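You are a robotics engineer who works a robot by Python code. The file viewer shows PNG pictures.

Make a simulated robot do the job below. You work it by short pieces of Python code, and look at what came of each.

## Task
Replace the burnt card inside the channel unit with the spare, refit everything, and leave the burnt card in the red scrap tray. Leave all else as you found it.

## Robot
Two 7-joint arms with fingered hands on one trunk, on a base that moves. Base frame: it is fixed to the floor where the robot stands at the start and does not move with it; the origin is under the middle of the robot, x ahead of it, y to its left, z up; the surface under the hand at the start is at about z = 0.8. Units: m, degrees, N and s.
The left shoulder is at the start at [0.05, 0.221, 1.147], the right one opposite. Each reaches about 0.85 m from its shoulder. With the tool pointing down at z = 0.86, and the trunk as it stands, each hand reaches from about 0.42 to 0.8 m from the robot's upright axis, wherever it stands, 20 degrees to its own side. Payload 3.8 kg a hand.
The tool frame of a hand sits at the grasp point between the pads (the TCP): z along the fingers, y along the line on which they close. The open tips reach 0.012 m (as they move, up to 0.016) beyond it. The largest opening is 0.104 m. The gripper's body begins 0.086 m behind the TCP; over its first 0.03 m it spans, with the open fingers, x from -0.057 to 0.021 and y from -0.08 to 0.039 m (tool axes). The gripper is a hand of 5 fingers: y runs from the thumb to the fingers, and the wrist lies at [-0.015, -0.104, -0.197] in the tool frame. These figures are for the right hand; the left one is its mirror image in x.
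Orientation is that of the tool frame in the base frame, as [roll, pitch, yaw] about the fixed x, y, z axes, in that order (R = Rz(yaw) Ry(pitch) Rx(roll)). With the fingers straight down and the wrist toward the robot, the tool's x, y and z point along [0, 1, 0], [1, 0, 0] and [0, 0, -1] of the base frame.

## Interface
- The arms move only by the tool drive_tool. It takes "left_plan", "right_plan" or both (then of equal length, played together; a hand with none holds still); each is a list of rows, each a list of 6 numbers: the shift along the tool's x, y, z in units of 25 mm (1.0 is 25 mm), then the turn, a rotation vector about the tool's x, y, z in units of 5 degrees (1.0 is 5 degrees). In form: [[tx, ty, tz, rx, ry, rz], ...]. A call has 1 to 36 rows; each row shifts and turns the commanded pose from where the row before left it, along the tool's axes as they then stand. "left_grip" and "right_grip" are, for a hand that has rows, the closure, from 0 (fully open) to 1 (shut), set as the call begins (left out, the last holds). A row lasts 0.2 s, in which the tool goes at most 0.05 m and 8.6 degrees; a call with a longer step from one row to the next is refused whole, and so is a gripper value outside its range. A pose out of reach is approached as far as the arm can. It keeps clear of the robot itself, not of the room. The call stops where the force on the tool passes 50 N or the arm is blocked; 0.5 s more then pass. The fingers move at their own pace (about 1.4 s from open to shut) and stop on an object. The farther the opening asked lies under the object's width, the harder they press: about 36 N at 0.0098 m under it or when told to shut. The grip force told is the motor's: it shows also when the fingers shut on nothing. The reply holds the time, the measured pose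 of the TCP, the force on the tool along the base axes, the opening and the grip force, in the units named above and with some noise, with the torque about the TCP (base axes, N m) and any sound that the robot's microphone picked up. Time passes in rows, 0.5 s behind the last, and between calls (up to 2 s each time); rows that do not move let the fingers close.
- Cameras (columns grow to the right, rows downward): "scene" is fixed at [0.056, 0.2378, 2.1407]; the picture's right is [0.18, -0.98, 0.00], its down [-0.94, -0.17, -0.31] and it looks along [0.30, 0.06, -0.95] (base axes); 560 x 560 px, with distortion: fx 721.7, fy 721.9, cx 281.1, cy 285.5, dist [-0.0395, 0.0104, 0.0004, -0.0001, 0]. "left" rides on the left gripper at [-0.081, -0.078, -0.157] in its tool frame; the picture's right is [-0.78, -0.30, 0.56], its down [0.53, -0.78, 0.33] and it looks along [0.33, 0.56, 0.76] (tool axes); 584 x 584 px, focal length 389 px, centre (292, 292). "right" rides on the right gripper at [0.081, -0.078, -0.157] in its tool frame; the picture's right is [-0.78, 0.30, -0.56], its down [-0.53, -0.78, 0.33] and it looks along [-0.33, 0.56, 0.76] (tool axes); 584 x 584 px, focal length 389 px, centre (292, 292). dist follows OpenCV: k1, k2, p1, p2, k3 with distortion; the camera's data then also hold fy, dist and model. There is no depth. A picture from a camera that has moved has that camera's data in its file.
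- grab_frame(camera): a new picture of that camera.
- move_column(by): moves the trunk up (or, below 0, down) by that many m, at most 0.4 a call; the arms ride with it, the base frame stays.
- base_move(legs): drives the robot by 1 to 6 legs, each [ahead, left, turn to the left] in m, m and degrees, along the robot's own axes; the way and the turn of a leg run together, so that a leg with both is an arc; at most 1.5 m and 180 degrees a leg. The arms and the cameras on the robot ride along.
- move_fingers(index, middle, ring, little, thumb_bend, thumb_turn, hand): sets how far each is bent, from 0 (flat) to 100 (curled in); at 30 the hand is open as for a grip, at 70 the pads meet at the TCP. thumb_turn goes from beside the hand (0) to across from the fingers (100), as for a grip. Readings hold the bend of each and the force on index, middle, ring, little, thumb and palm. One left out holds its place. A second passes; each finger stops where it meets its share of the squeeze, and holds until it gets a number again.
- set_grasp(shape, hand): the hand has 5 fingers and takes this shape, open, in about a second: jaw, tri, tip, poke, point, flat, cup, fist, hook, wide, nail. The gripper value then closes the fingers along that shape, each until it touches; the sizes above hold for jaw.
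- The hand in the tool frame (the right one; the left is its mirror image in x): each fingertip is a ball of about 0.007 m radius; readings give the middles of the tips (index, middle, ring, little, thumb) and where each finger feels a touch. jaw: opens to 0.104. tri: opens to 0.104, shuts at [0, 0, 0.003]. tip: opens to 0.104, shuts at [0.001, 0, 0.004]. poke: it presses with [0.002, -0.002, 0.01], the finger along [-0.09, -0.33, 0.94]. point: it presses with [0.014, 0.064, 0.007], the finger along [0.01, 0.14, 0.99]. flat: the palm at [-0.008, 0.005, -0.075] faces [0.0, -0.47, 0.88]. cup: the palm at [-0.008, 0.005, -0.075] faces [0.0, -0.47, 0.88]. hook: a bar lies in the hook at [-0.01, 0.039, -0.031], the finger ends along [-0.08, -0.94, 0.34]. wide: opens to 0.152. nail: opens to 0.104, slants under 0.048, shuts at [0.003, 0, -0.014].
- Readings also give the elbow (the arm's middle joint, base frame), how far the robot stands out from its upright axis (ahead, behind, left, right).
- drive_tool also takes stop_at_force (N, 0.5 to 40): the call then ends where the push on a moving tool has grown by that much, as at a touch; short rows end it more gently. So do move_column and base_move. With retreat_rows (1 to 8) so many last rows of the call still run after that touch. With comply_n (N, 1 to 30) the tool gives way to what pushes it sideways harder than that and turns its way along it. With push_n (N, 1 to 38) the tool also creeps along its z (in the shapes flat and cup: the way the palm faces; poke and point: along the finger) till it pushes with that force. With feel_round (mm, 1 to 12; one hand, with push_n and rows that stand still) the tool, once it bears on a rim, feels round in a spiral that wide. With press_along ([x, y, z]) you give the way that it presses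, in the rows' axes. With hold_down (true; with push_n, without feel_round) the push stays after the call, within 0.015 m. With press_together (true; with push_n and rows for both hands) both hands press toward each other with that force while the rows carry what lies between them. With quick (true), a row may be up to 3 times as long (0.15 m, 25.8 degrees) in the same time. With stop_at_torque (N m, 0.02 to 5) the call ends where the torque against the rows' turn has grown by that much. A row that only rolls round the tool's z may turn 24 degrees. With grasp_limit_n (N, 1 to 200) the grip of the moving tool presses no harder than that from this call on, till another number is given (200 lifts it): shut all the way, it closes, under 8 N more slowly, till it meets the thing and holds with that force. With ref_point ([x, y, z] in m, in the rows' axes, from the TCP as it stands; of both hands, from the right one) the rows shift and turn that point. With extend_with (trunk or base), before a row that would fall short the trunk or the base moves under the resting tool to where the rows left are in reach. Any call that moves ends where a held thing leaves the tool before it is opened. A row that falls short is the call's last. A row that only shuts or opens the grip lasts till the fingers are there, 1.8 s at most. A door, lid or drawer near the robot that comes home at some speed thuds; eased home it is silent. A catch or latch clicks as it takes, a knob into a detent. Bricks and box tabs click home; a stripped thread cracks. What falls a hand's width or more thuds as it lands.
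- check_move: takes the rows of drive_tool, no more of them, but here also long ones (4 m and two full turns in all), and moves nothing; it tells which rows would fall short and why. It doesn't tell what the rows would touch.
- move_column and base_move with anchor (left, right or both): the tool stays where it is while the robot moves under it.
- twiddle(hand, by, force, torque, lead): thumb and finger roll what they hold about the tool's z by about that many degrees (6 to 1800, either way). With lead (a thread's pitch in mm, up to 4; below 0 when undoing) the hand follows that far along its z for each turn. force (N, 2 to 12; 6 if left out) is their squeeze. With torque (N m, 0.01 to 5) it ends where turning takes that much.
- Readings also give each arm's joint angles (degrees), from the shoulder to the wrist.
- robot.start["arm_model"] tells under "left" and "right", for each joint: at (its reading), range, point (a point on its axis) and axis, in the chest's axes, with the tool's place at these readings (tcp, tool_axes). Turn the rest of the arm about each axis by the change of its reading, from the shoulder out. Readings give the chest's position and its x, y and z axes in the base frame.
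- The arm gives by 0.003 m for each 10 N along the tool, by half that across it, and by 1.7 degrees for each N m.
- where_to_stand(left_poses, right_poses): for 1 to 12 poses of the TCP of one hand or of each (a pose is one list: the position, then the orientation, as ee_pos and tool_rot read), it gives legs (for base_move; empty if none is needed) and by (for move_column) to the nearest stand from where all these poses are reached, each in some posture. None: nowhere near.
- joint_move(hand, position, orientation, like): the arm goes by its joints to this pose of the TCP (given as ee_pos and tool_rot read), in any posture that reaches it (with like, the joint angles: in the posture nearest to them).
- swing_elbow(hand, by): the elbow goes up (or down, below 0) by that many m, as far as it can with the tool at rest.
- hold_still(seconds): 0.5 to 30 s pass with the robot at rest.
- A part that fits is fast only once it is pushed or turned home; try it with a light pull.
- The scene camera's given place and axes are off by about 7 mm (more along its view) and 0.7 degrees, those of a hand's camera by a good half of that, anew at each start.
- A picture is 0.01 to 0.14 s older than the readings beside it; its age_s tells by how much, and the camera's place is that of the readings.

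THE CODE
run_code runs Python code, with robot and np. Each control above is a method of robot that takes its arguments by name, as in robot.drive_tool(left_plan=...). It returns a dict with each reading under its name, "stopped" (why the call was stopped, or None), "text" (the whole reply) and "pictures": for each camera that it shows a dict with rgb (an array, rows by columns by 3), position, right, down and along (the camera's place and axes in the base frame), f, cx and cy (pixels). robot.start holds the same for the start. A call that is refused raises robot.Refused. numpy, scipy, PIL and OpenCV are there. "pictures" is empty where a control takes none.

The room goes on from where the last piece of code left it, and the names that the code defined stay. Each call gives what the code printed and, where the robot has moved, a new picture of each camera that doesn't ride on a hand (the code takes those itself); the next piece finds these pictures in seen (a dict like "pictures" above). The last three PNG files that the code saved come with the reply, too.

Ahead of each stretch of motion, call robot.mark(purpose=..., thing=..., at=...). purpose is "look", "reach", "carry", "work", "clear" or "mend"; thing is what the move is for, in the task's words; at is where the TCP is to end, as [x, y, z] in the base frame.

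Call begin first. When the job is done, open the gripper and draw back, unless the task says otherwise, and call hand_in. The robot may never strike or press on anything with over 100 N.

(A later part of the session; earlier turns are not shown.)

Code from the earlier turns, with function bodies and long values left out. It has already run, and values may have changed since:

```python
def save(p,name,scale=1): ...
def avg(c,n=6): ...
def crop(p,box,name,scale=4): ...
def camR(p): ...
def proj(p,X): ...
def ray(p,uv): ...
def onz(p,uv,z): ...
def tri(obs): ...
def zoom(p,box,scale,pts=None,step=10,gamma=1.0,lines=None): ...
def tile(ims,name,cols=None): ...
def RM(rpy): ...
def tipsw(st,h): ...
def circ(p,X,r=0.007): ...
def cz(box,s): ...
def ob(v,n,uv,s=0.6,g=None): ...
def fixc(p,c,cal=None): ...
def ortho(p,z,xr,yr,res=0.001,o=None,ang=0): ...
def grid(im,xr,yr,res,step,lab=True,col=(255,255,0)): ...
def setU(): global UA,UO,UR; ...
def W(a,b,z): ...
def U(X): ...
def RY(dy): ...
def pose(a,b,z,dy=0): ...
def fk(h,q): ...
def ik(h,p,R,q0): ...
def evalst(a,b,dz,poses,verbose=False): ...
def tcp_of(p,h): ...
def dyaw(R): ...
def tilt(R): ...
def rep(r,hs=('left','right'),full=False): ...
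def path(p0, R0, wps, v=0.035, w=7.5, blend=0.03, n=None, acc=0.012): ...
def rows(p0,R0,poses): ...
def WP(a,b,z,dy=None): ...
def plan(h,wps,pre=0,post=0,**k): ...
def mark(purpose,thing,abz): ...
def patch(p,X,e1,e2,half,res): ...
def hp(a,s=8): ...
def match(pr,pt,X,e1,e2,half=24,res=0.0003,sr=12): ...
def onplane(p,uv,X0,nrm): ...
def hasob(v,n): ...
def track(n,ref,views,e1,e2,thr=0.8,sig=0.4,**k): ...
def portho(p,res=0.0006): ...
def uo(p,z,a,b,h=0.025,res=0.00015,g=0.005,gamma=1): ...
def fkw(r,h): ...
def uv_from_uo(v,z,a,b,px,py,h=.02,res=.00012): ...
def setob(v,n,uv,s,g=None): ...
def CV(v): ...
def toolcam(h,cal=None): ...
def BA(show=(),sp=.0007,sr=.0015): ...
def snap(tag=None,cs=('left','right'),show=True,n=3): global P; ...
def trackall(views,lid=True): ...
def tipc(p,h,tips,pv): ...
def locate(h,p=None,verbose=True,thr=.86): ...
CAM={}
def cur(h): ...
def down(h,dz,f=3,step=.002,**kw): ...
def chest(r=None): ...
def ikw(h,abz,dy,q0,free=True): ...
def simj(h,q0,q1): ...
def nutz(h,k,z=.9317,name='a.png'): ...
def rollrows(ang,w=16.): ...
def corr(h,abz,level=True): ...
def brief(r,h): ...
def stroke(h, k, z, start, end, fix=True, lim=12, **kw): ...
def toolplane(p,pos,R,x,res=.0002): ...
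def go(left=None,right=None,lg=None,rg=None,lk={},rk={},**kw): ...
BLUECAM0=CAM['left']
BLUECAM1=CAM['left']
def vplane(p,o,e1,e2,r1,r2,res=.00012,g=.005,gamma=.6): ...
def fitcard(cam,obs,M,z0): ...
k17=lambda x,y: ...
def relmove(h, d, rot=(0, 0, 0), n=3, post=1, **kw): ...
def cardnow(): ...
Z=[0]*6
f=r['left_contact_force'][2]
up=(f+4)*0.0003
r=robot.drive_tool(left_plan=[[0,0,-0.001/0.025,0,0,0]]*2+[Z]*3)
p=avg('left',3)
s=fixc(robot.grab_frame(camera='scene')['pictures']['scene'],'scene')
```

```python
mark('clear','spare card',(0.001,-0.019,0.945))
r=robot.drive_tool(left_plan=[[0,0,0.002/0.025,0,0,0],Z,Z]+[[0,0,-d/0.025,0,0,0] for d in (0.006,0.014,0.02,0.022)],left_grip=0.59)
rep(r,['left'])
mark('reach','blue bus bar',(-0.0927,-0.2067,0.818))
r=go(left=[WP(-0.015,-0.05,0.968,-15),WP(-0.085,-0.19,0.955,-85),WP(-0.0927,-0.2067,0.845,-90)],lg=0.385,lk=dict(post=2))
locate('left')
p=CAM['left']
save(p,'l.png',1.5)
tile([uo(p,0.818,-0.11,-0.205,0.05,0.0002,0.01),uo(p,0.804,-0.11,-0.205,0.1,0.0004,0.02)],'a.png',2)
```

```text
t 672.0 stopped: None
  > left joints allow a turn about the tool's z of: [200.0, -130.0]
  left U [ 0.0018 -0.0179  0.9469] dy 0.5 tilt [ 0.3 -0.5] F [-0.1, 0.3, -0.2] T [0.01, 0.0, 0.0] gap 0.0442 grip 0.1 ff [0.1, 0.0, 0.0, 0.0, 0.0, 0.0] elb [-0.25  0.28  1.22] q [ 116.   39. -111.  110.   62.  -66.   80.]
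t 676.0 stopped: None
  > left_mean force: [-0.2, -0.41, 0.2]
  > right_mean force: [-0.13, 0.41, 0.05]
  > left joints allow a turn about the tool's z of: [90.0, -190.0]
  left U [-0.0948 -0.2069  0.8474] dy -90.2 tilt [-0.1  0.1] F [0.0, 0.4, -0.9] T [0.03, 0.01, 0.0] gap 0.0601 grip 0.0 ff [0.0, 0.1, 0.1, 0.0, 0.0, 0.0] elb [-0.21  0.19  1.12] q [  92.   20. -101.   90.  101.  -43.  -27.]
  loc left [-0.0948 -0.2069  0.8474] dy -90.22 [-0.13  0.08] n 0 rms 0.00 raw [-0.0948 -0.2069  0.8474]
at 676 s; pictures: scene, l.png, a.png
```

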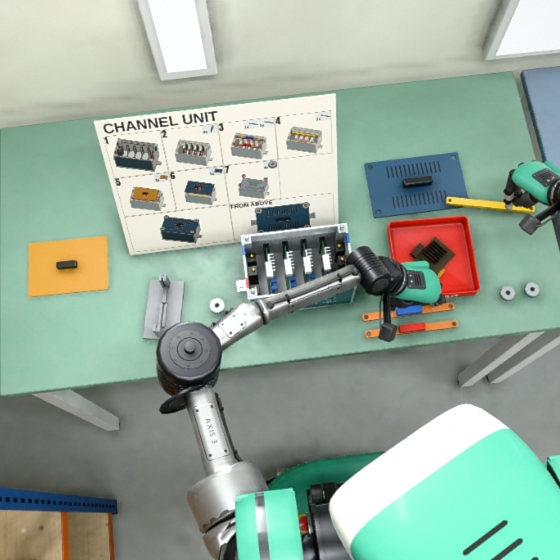

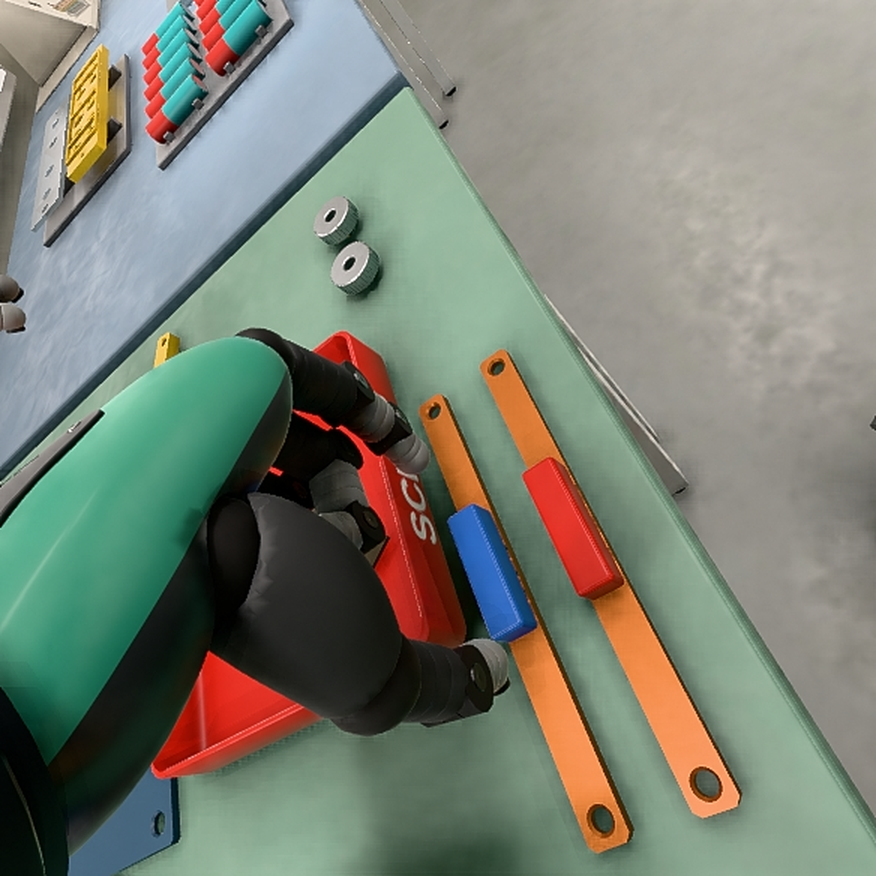

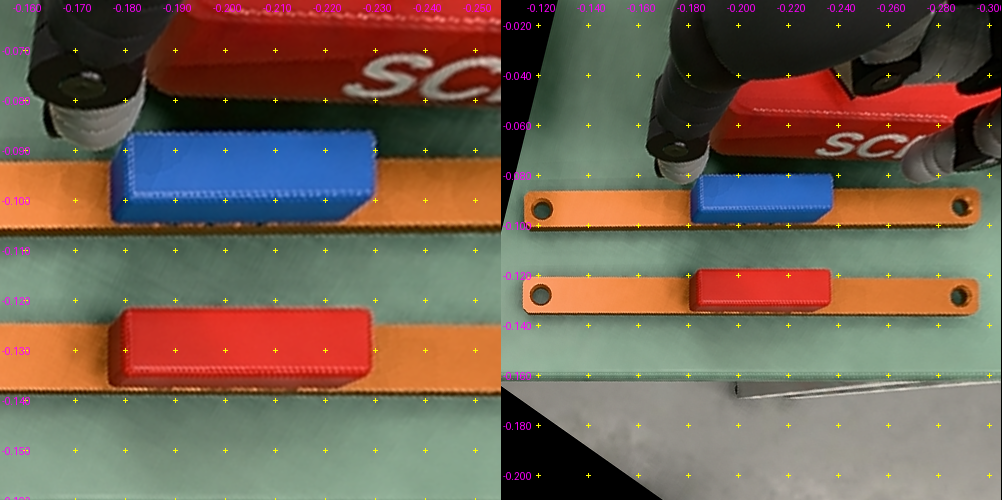

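```python
mark('reach','blue bus bar',(-0.0926,-0.2057,0.8175))
r=go(left=[WP(-0.0926,-0.2057,0.835,-89.8),WP(-0.0926,-0.2057,0.8175,-89.8)],lk=dict(post=2))
locate('left')
p=CAM['left']
save(p,'l.png',1.5)
tile([uo(p,0.819,-0.11,-0.205,0.05,0.0002,0.01),uo(p,0.805,-0.11,-0.205,0.1,0.0004,0.02)],'a.png',2)
```

```text
t 677.2 stopped: None
  > left_mean force: [0.08, -0.11, -0.13]
  > left_touch: [[-0.0027, 0.0419, 0.0111], -, -, -, -]
  > right_mean force: [0.31, -0.12, -0.12]
  > left joints allow a turn about the tool's z of: [90.0, -10.0]
  left U [-0.0917 -0.2048  0.8156] dy -89.8 tilt [-0.  0.] F [-0.3, -0.1, 0.3] T [0.0, 0.02, -0.03] gap 0.0601 grip 0.1 ff [0.5, 0.0, 0.0, 0.0, 0.1, 0.0] elb [-0.21  0.19  1.1 ] q [  90.   19. -103.   88.  101.  -41.  -29.]
  loc left [-0.0917 -0.2048  0.8156] dy -89.80 [-0.03  0.05] n 0 rms 0.00 raw [-0.0917 -0.2048  0.8156]
at 677 s; pictures: scene, l.png, a.png
```

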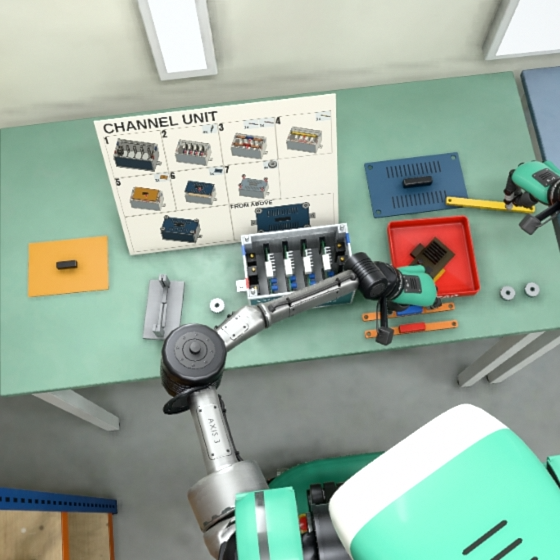

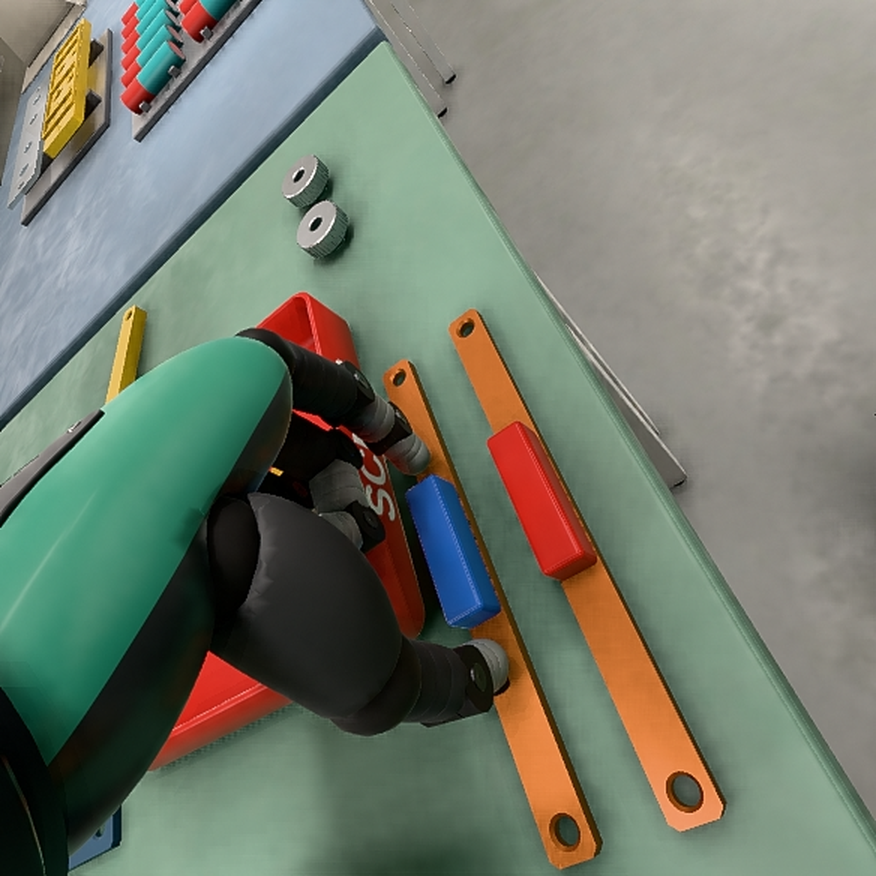

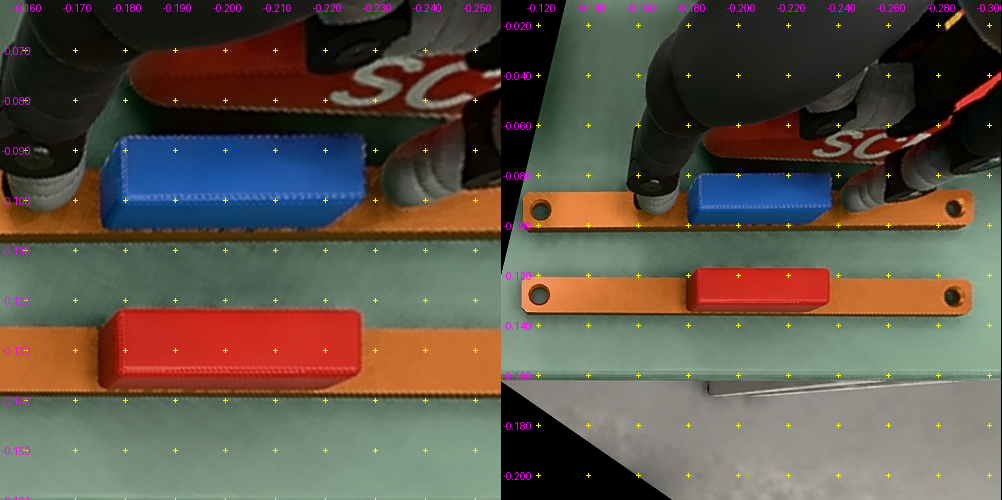

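```python
mark('reach','blue bus bar',(-0.0926,-0.2048,0.8172))
r=robot.drive_tool(left_plan=[[-0.001/0.025,0,-0.0016/0.025,0,0,0],Z,Z,Z],left_grip=1,grasp_limit_n=16)
rep(r,['left'])
p=robot.grab_frame(camera='left')['pictures']['left']
tile([zoom(p,(200,200,450,584),2),zoom(BLUECAM0,(200,200,450,584),2),zoom(BLUECAM1,(200,200,450,584),2)],'a.png',3)
```

```text
t 678.5 stopped: None
  > left_mean force: [0.19, -0.06, -0.08]
  > left_touch: [[0.0002, 0.025, 0.004], -, -, -, [-0.0002, -0.025, 0.0028]]
  > right_mean force: [-0.09, 0.11, 0.16]
  > left joints allow a turn about the tool's z of: [90.0, -10.0]
  left U [-0.0927 -0.2053  0.8187] dy -89.7 tilt [-0.1 -0.1] F [-0.2, -0.1, -0.4] T [-0.01, -0.01, -0.01] gap 0.0441 grip 16.0 ff [14.6, 0.0, 0.0, 0.1, 14.4, 0.0] elb [-0.21  0.19  1.11] q [  90.   19. -103.   88.  100.  -41.  -29.]
at 679 s; pictures: scene, a.png
```

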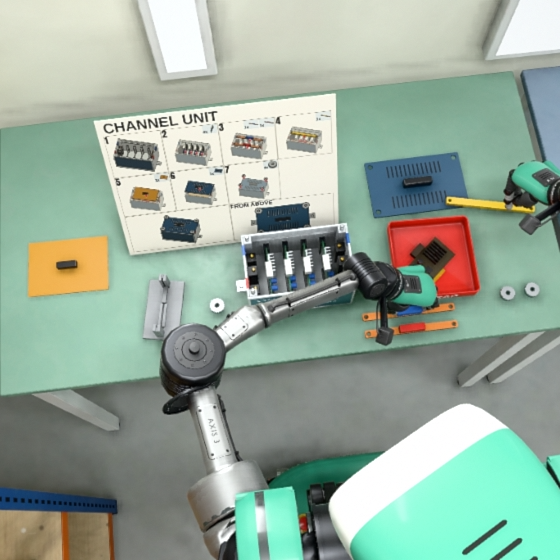

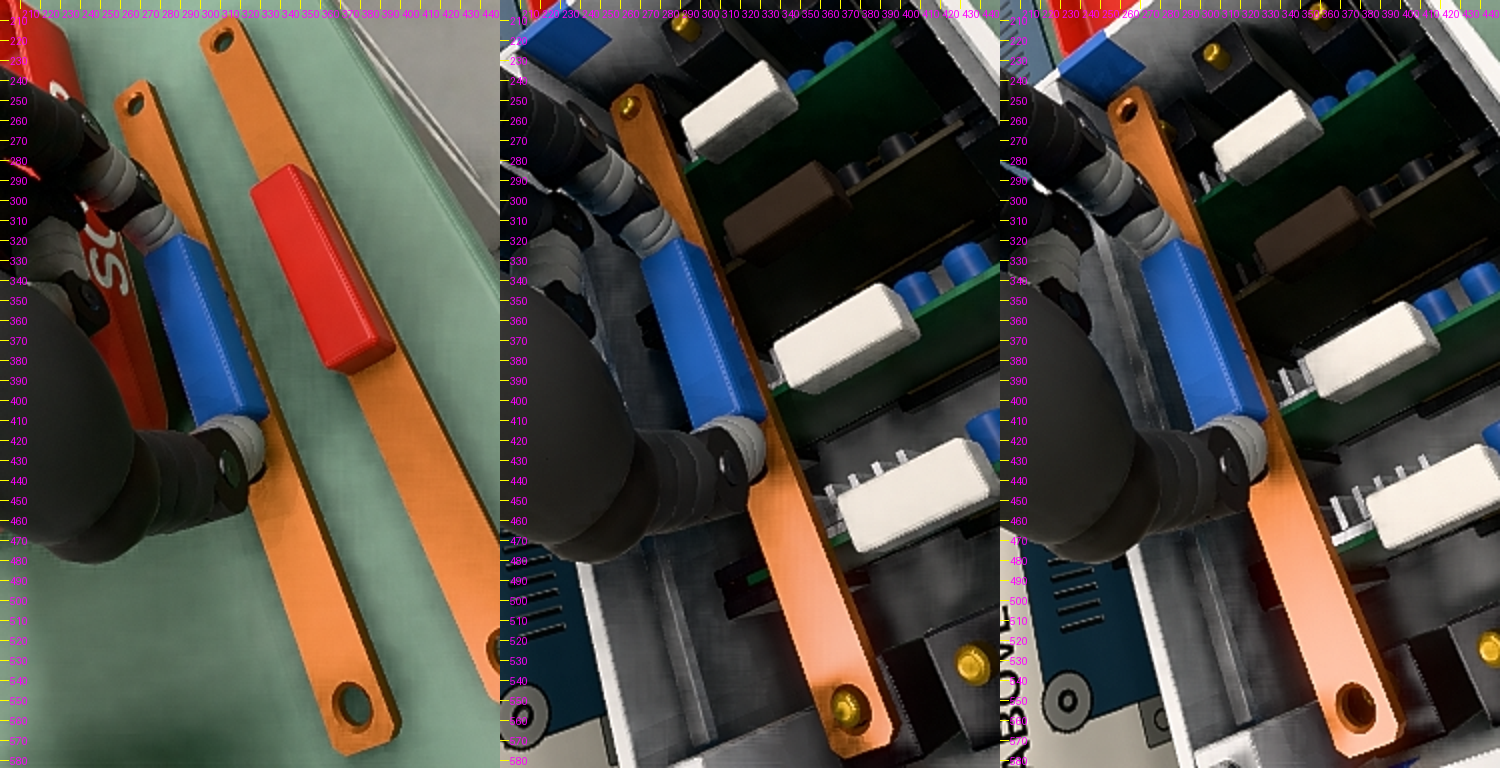

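```python
mark('carry','blue bus bar',(0.0324,0,0.889))
r=go(left=[WP(-0.0927,-0.2053,0.86,-89.8),WP(-0.088,-0.195,0.962,-90),WP(0.025,-0.015,0.97,-90),WP(0.0324,0,0.937,-90)],lk=dict(post=2))
locate('left')
p=CAM['left']
save(p,'l.png',1.5)
tile([zoom(p,(240,230,300,290),8),zoom(p,(345,520,405,580),8)],'a.png',2)
```

```text
t 682.1 stopped: None
  > left_mean force: [-0.12, 0.32, -1.39]
  > left_touch: [[0.0007, 0.0237, 0.0032], -, -, -, [0.0009, -0.0267, 0.003]]
  > right_mean force: [-0.07, 0.18, -0.22]
  > left joints allow a turn about the tool's z of: [50.0, -220.0]
  left U [0.0326 0.0006 0.9359] dy -90.1 tilt [ 0.1 -0.1] F [-0.2, -1.1, -1.1] T [0.02, 0.01, 0.01] gap 0.0422 grip 15.7 ff [15.4, 0.0, 0.0, 0.0, 15.4, 0.1] elb [-0.24  0.26  1.14] q [ 94.  36. -87.  71. 119. -70. -61.]
  loc left [0.0326 0.0006 0.9359] dy -90.10 [ 0.07 -0.13] n 1 rms 0.04 raw [0.033  0.0011 0.9361]
at 682 s; pictures: scene, l.png, a.png
```

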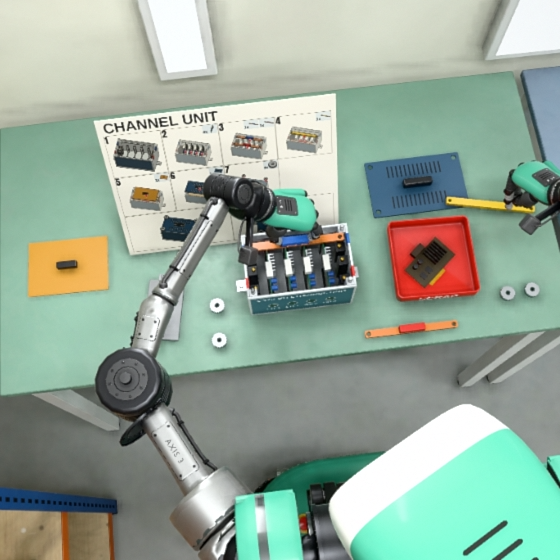

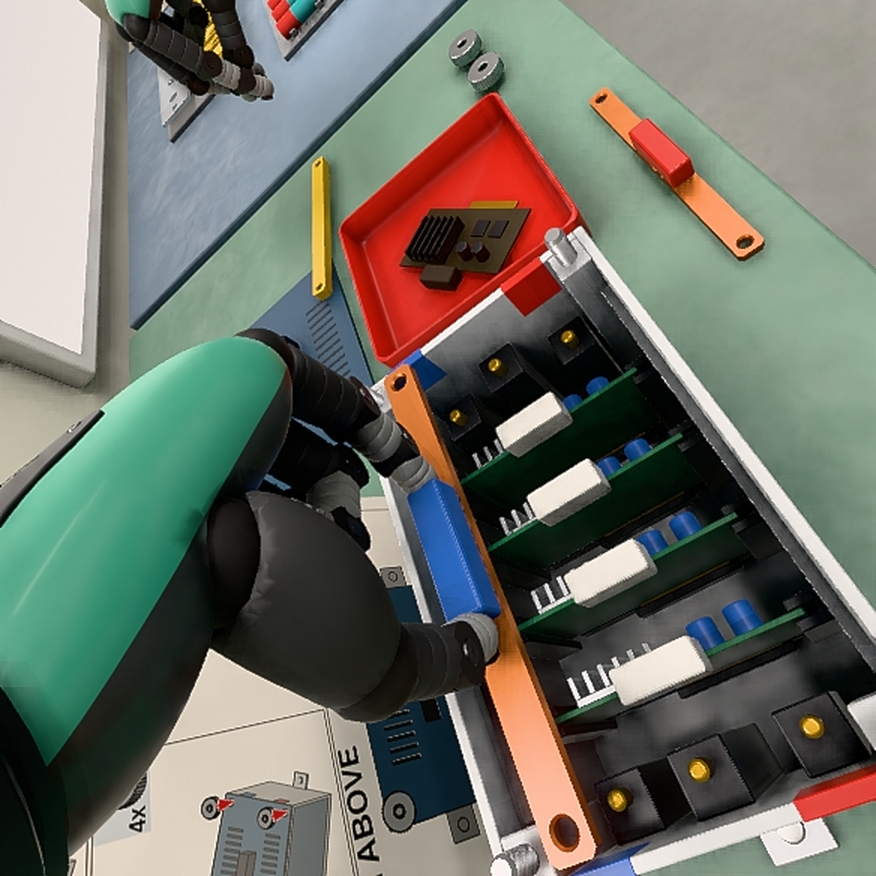

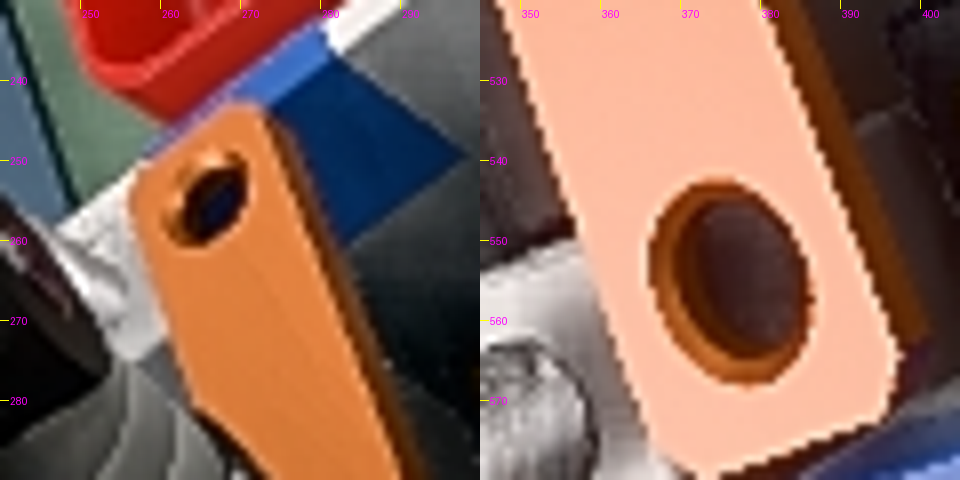

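```python
def holes(p,uvs,L=0.166,z0=0.9):
    # find z at which the two holes are L apart (level bar)
    from scipy.optimize import brentq
    f=lambda z: np.linalg.norm(np.array(onz(p,uvs[0],z))-np.array(onz(p,uvs[1],z)))-L
    z=brentq(f,z0-0.04,z0+0.04)
    return z,[U(np.array(onz(p,uv,z))) for uv in uvs]
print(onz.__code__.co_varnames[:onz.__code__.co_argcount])
print(holes(p,[(265.5,254),(376.3,555)],z0=0.923))
print(holes(BLUECAM0,[(265,254),(374,554)],z0=0.876))
tile([zoom(p,(285,255,345,300),8),zoom(p,(390,495,480,550),6)],'a.png',2)
```

```text
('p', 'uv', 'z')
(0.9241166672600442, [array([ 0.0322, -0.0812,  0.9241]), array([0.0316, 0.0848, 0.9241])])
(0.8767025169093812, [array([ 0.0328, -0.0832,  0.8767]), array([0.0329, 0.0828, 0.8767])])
at 682 s; pictures: a.png
```

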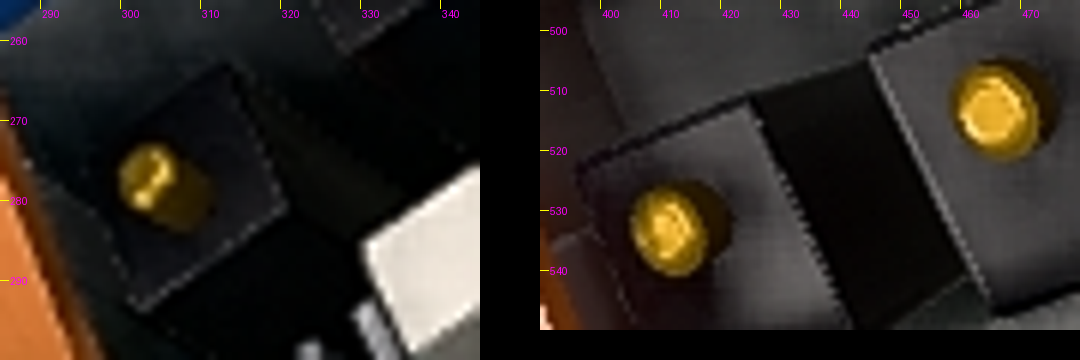

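```python
print(holes(p,[(303,276.3),(410.8,533.3)],z0=0.878))
for z in (0.876,0.878,0.880):
    print([U(np.array(onz(p,uv,z))) for uv in [(303,276.3),(410.8,533.3)]])
```

```text
(0.8796779811638062, [array([ 0.0314, -0.0832,  0.8797]), array([0.0315, 0.0828, 0.8797])])
[array([ 0.0328, -0.086 ,  0.876 ]), array([0.0329, 0.0828, 0.876 ])]
[array([ 0.0321, -0.0845,  0.878 ]), array([0.0321, 0.0828, 0.878 ])]
[array([ 0.0313, -0.083 ,  0.88  ]), array([0.0313, 0.0828, 0.88  ])]
at 682 s; pictures: none, as the robot has not moved
```

```python
mark('carry','blue bus bar',(0.0321,-0.0014,0.889))
r=go(left=[WP(0.0321,-0.0014,0.925,-90.3),WP(0.0321,-0.0014,0.901,-90.3)],lk=dict(post=2))
locate('left')
p=CAM['left']
tile([zoom(p,(245,230,305,290),8),zoom(p,(350,515,410,575),8)],'a.png',2)
```

```text
t 683.3 stopped: None
  > left_mean force: [-0.31, -0.38, -1.27]
  > left_touch: [[0.0014, 0.0239, 0.0037], -, -, -, [0.0013, -0.0253, 0.0034]]
  > right_mean force: [-0.14, 0.18, 0.42]
  > left joints allow a turn about the tool's z of: [50.0, -220.0]
  left U [ 0.0332 -0.0016  0.9004] dy -90.2 tilt [ 0.1 -0.2] F [0.1, 0.5, -0.4] T [-0.02, 0.0, -0.03] gap 0.0422 grip 15.9 ff [15.4, 0.1, 0.0, 0.1, 15.4, 0.0] elb [-0.24  0.27  1.12] q [ 93.  36. -90.  70. 120. -66. -64.]
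  loc left [ 0.0332 -0.0016  0.9004] dy -90.18 [ 0.09 -0.18] n 1 rms 0.03 raw [ 0.0333 -0.001   0.9004]
at 683 s; pictures: scene, a.png
```

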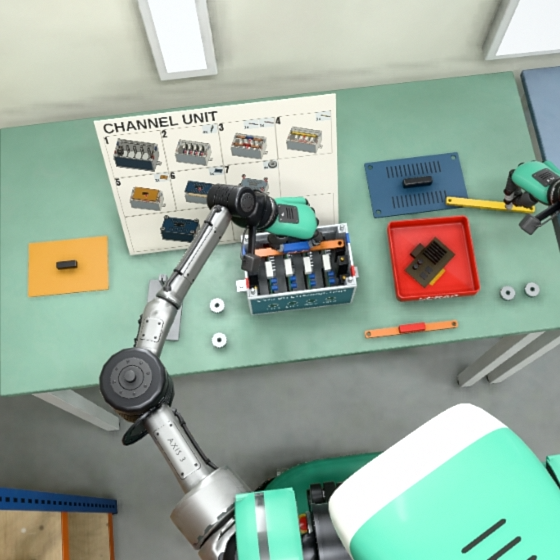

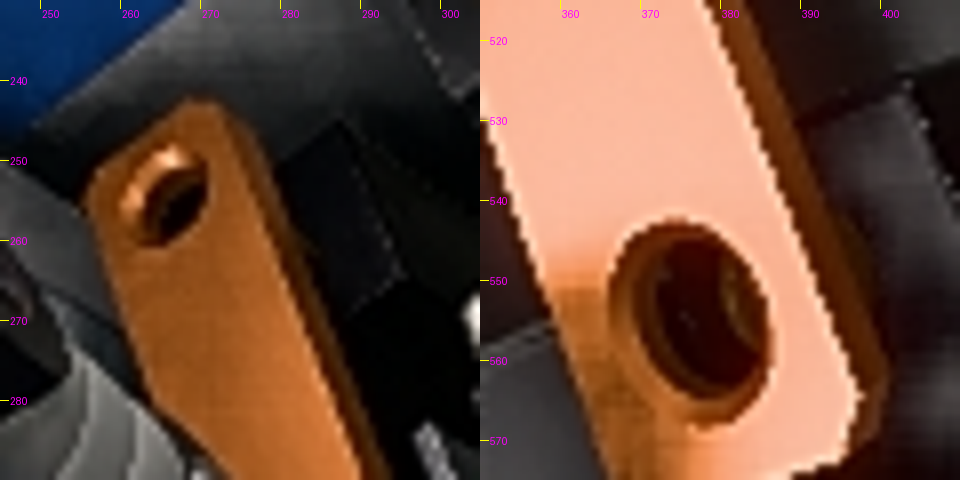

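```python
PINS={'BR':(0.032,-0.083,0.8797),'BL':(0.032,0.083,0.8797),'FR':(-0.032,-0.083,0.8797),'FL':(-0.032,0.083,0.8797),'YR':(0,-0.083,0.894),'YL':(0,0.083,0.894)}
def pinviews(p,keys,name='a.png',h=0.008):
    tile([uo(p,PINS[k][2],PINS[k][0],PINS[k][1],h,0.00005,0.002,0.8) for k in keys],name,len(keys))
pinviews(p,['YR','FR','YL','FL'])
print(holes(p,[(265.4,254.2),(376.2,555.2)],z0=0.888))
save(p,'l.png',1.5)
```

```text
(0.8885986477563222, [array([ 0.0328, -0.0834,  0.8886]), array([0.0323, 0.0826, 0.8886])])
at 683 s; pictures: a.png, l.png
```

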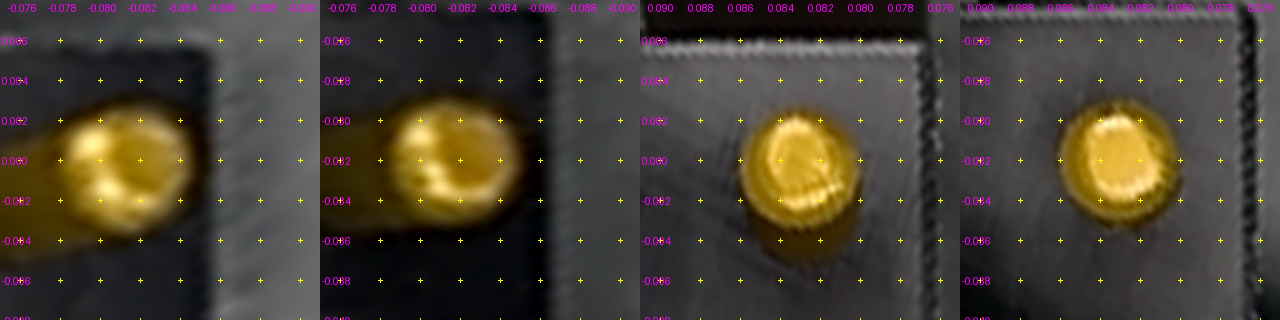

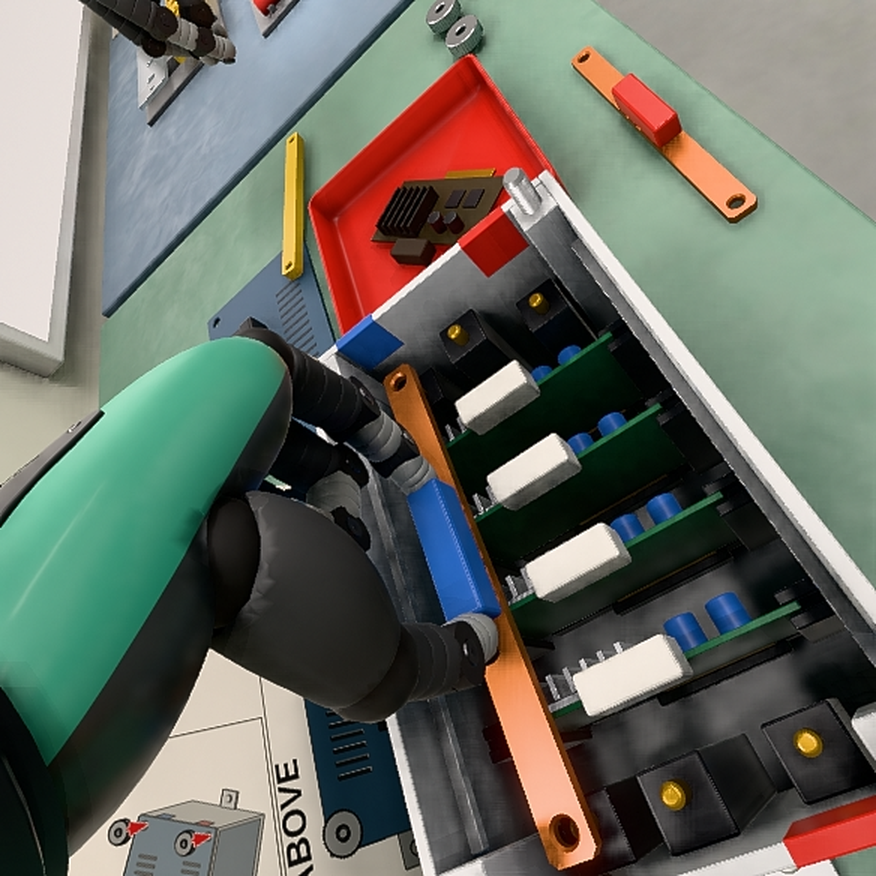

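```python
mark('work','blue bus bar',(0.0327,-0.0013,0.888))
pl=[[-0.0005/0.025,-0.0003/0.025,0.002/0.025,0,0,0]]+[[0,0,0.002/0.025,0,0,0]]*8
r=robot.drive_tool(left_plan=pl,stop_at_force=7)
rep(r,['left'])
locate('left')
p=CAM['left']
tile([zoom(p,(245,230,305,290),6),zoom(p,(350,515,410,575),6),zoom(BLUECAM0,(245,230,305,290),6),zoom(BLUECAM0,(350,515,410,575),6)],'a.png',4)
```

```text
t 685.0 stopped: stopped in row 6 (left hand): the force on the tool changed by as much as was asked; the commanded pose now lies on the row's line, as far along as the tool got
  > left_touch: [[-0.001, 0.0242, 0.004], -, -, -, [0.0018, -0.0262, 0.0032]]
  > left joints allow a turn about the tool's z of: [50.0, -220.0]
  > stopped in row 6 (left hand): the force on the tool changed by as much as was asked; the commanded pose now lies on the row's line, as far along as the tool got
  left U [ 0.0314 -0.0015  0.8969] dy -90.2 tilt [ 0.1 -0.1] F [1.2, 0.6, 1.0] T [0.05, 0.02, 0.0] gap 0.043 grip 15.7 ff [16.0, 0.1, 0.0, 0.0, 15.9, 0.0] elb [-0.24  0.27  1.12] q [ 92.  36. -90.  71. 119. -66. -64.]
  loc left [ 0.0314 -0.0015  0.8969] dy -90.15 [ 0.09 -0.13] n 1 rms 0.03 raw [ 0.0318 -0.0016  0.8973]
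at 685 s; pictures: scene, a.png
```

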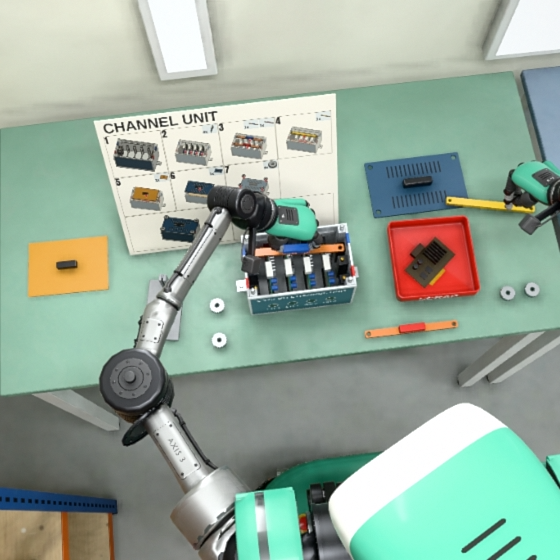

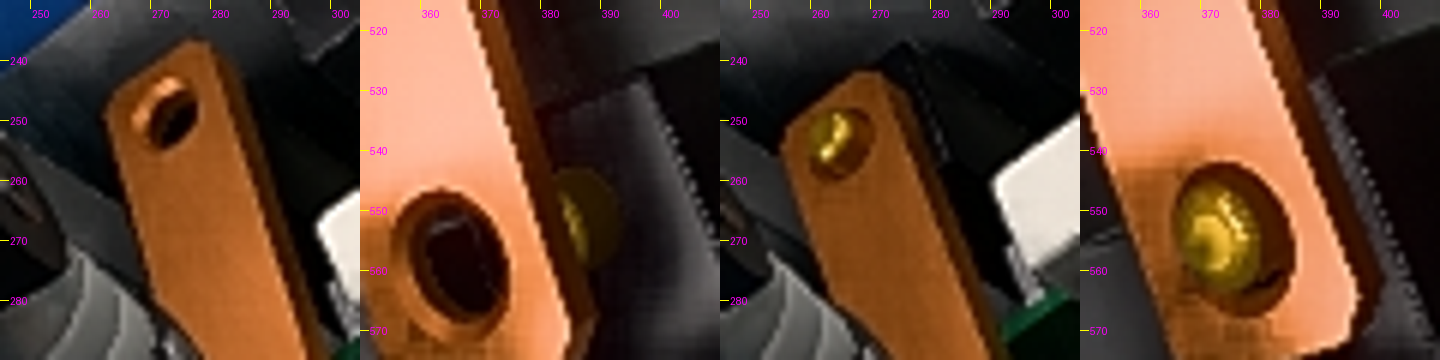

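```python
print(holes(p,[(272.3,249.0),(365.2,559)],z0=0.888))
print(r['left_fingertips'])
save(p,'l.png',1.5)
pinviews(p,['YR','FR','YL','FL','BL','BR'],h=0.01)
zoom(p,(230,220,420,584),3,gamma=0.8).save('b.png') if hasattr(zoom(p,(230,220,420,584),3),'save') else tile([zoom(p,(230,220,420,584),3,gamma=0.8)],'b.png',1)
```

```text
(0.8852653545637776, [array([ 0.0252, -0.083 ,  0.8853]), array([0.0357, 0.0826, 0.8853])])
[[-0.0018, 0.0286, 0.0042], [0.0078, -0.0011, -0.0577], [0.0249, -0.0039, -0.0653], [0.0363, -0.0057, -0.0708], [0.0026, -0.0306, 0.0031]]
at 685 s; pictures: l.png, b.png
```

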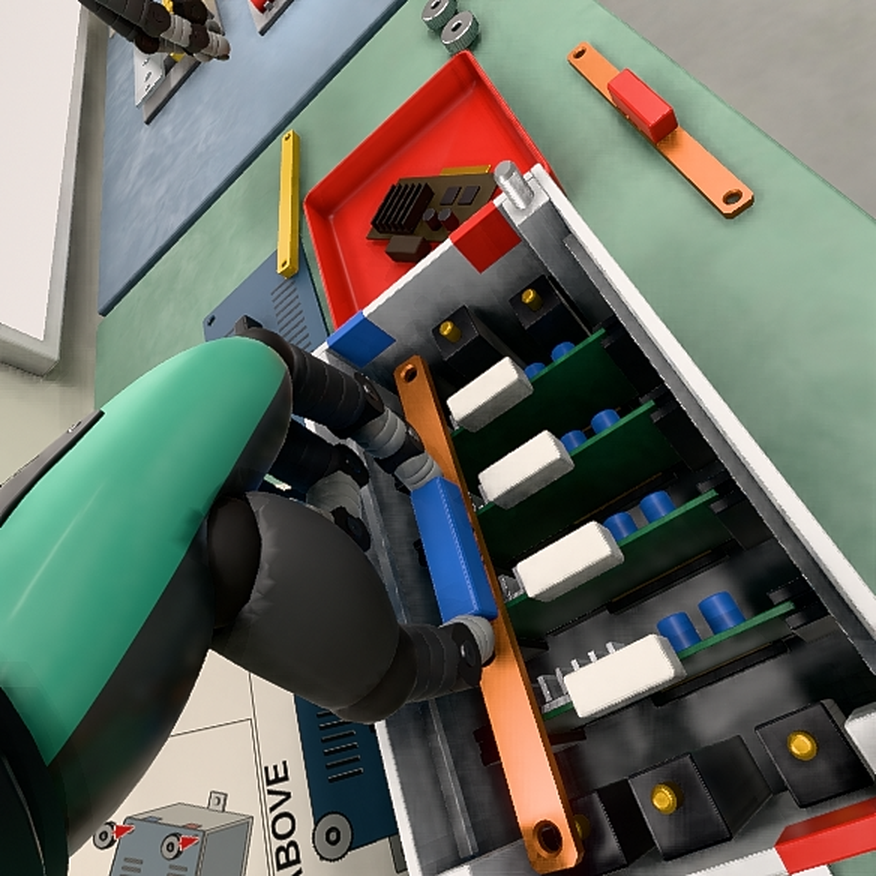

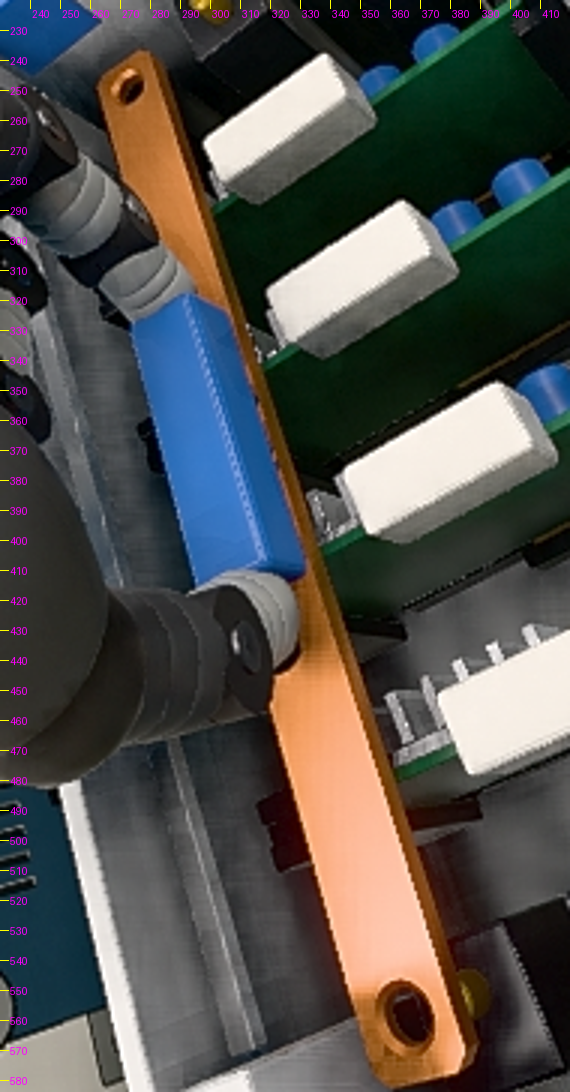

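```python
mark('mend','blue bus bar',(0.0314,-0.0015,0.901))
r=robot.drive_tool(left_plan=[[0,0,-0.002/0.025,0,0,0]]*2+[Z]*2)
rep(r,['left']);print(r['left_fingertips'])
p_prev=p
locate('left')
p=CAM['left']
tile([zoom(p,(245,230,305,290),8),zoom(p,(345,524,405,584),8),zoom(p,(260,300,350,430),4)],'a.png',3)
```

```text
t 686.1 stopped: None
  > left_mean force: [0.07, -0.02, -0.91]
  > left_touch: [[-0.0009, 0.0237, 0.0038], -, -, -, [-0.0011, -0.0261, 0.0033]]
  > right_mean force: [0.1, -0.38, 0.26]
  > left joints allow a turn about the tool's z of: [50.0, -220.0]
  left U [ 0.0311 -0.0012  0.8994] dy -90.2 tilt [ 0.1 -0.1] F [0.0, -0.3, 0.0] T [0.01, 0.03, -0.03] gap 0.0427 grip 16.3 ff [15.3, 0.0, 0.0, 0.1, 15.3, 0.0] elb [-0.24  0.27  1.12] q [ 92.  36. -90.  71. 119. -66. -63.]
[[0.0001, 0.0284, 0.0038], [0.0078, -0.0011, -0.0577], [0.0249, -0.0039, -0.0653], [0.0363, -0.0057, -0.0708], [-0.0016, -0.0316, 0.0037]]
  loc left [ 0.0311 -0.0012  0.8994] dy -90.18 [ 0.07 -0.05] n 1 rms 0.07 raw [ 0.0321 -0.0017  0.9004]
at 686 s; pictures: scene, a.png
```

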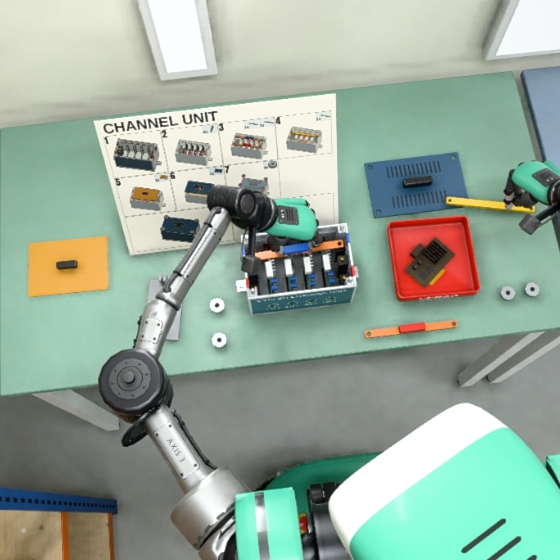

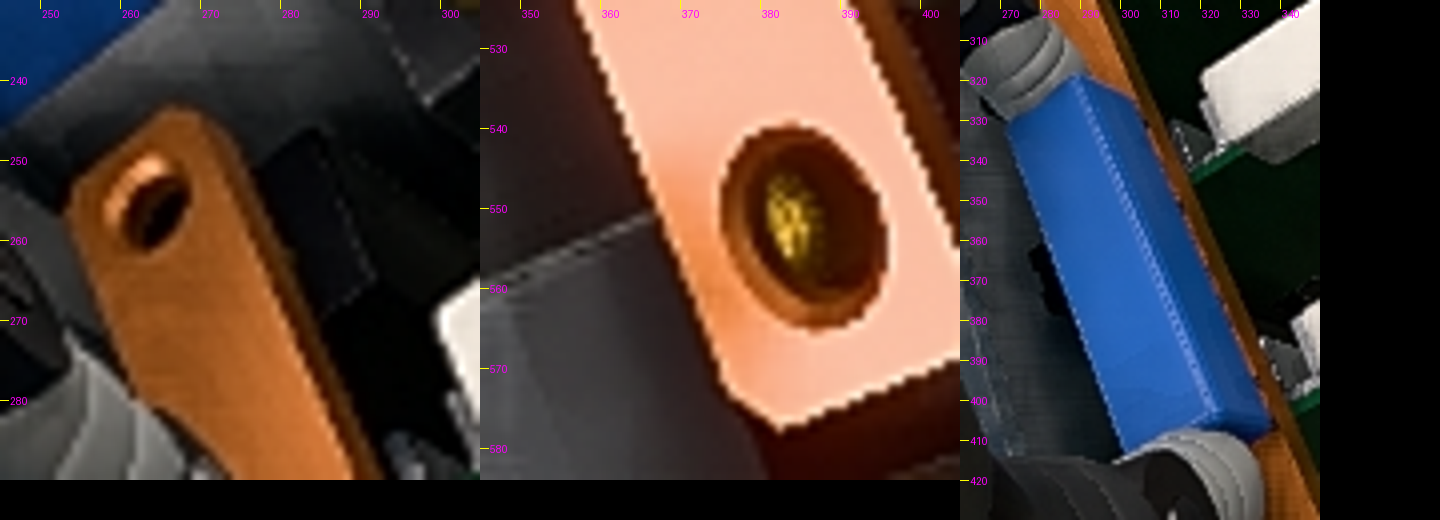

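```python
print(holes(p,[(263.4,255.6),(385.4,552.3)],z0=0.888))
pinviews(p,['YR','FR','YL','FL','BL'],h=0.007)
print(U(np.array(onz(p,(384.5,551.5),0.8795))))
```

```text
(0.887818686718202, [array([ 0.0321, -0.0827,  0.8878]), array([0.026 , 0.0831, 0.8878])])
[0.03   0.083  0.8795]
at 686 s; pictures: a.png
```

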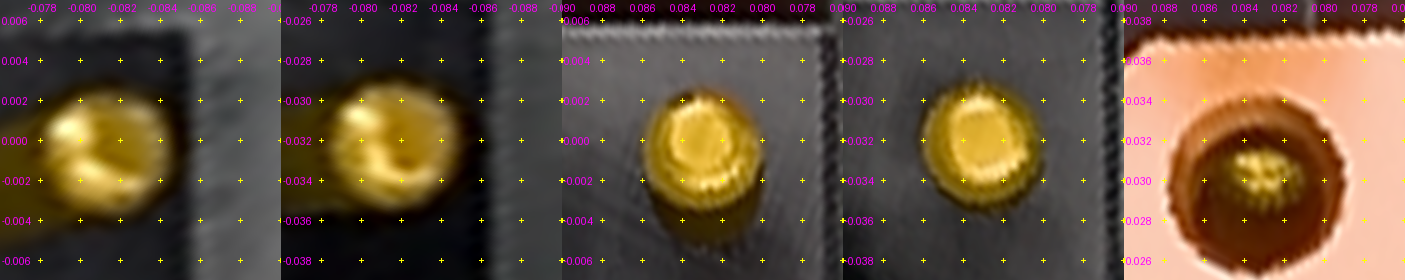

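```python
mark('mend','blue bus bar',(0.034,-0.0014,0.898))
r=relmove('left',(0.003,-0.0002,-0.0015),(0,0,-2.1),n=3,post=2)
locate('left')
p=CAM['left']
tile([zoom(p,(245,230,305,290),8),zoom(p,(345,524,405,584),8)],'b.png',2)
pinviews(p,['YR','FR','YL','FL','BL'],h=0.007)
```

```text
t 687.4 stopped: None
  > left_mean force: [-0.43, 0.35, -0.95]
  > left_touch: [[0.0006, 0.0234, 0.0039], -, -, -, [-0.0002, -0.0259, 0.0028]]
  > right_mean force: [-0.38, 0.0, 0.35]
  > left joints allow a turn about the tool's z of: [50.0, -220.0]
  left U [ 0.0346 -0.0027  0.8981] dy -92.3 tilt [-0.1 -0.1] F [0.3, 0.1, -0.6] T [0.02, 0.03, 0.0] gap 0.0423 grip 16.3 ff [15.6, 0.0, 0.1, 0.0, 15.5, 0.1] elb [-0.24  0.26  1.12] q [ 92.  34. -89.  68. 120. -68. -66.]
  loc left [ 0.0346 -0.0027  0.8981] dy -92.35 [-0.07 -0.11] n 1 rms 0.07 raw [ 0.0353 -0.0035  0.8991]
at 687 s; pictures: scene, b.png, a.png
```

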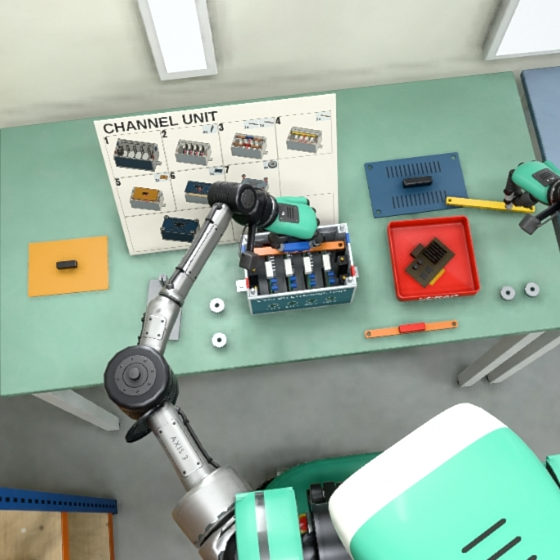

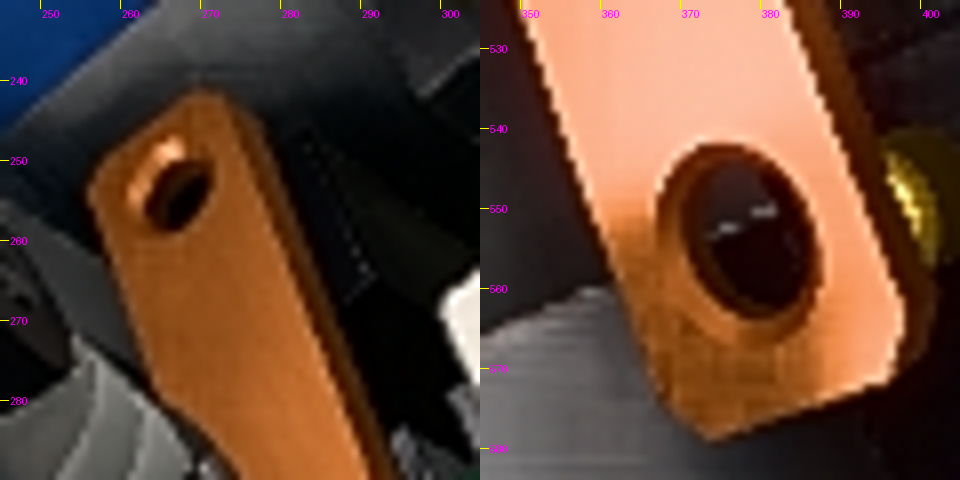

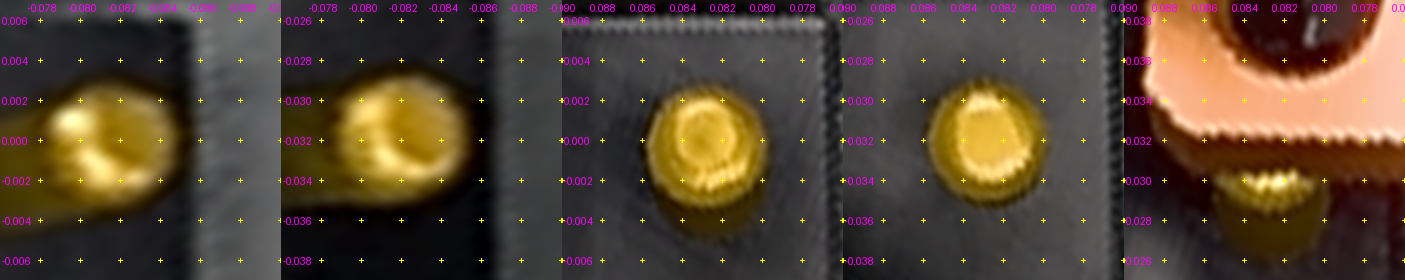

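```python
ps=[]
for i in range(6):
    rr=robot.grab_frame(camera='left'); ps.append(rr['pictures']['left']); print(rr.get('clock'),ps[-1].get('age_s'))
tile([zoom(q,(355,530,400,580),5) for q in ps]+[zoom(q,(245,230,290,280),5) for q in ps],'a.png',6)
```

```text
None 0.096
None 0.096
None 0.096
None 0.096
None 0.096
None 0.096
at 687 s; pictures: a.png
```

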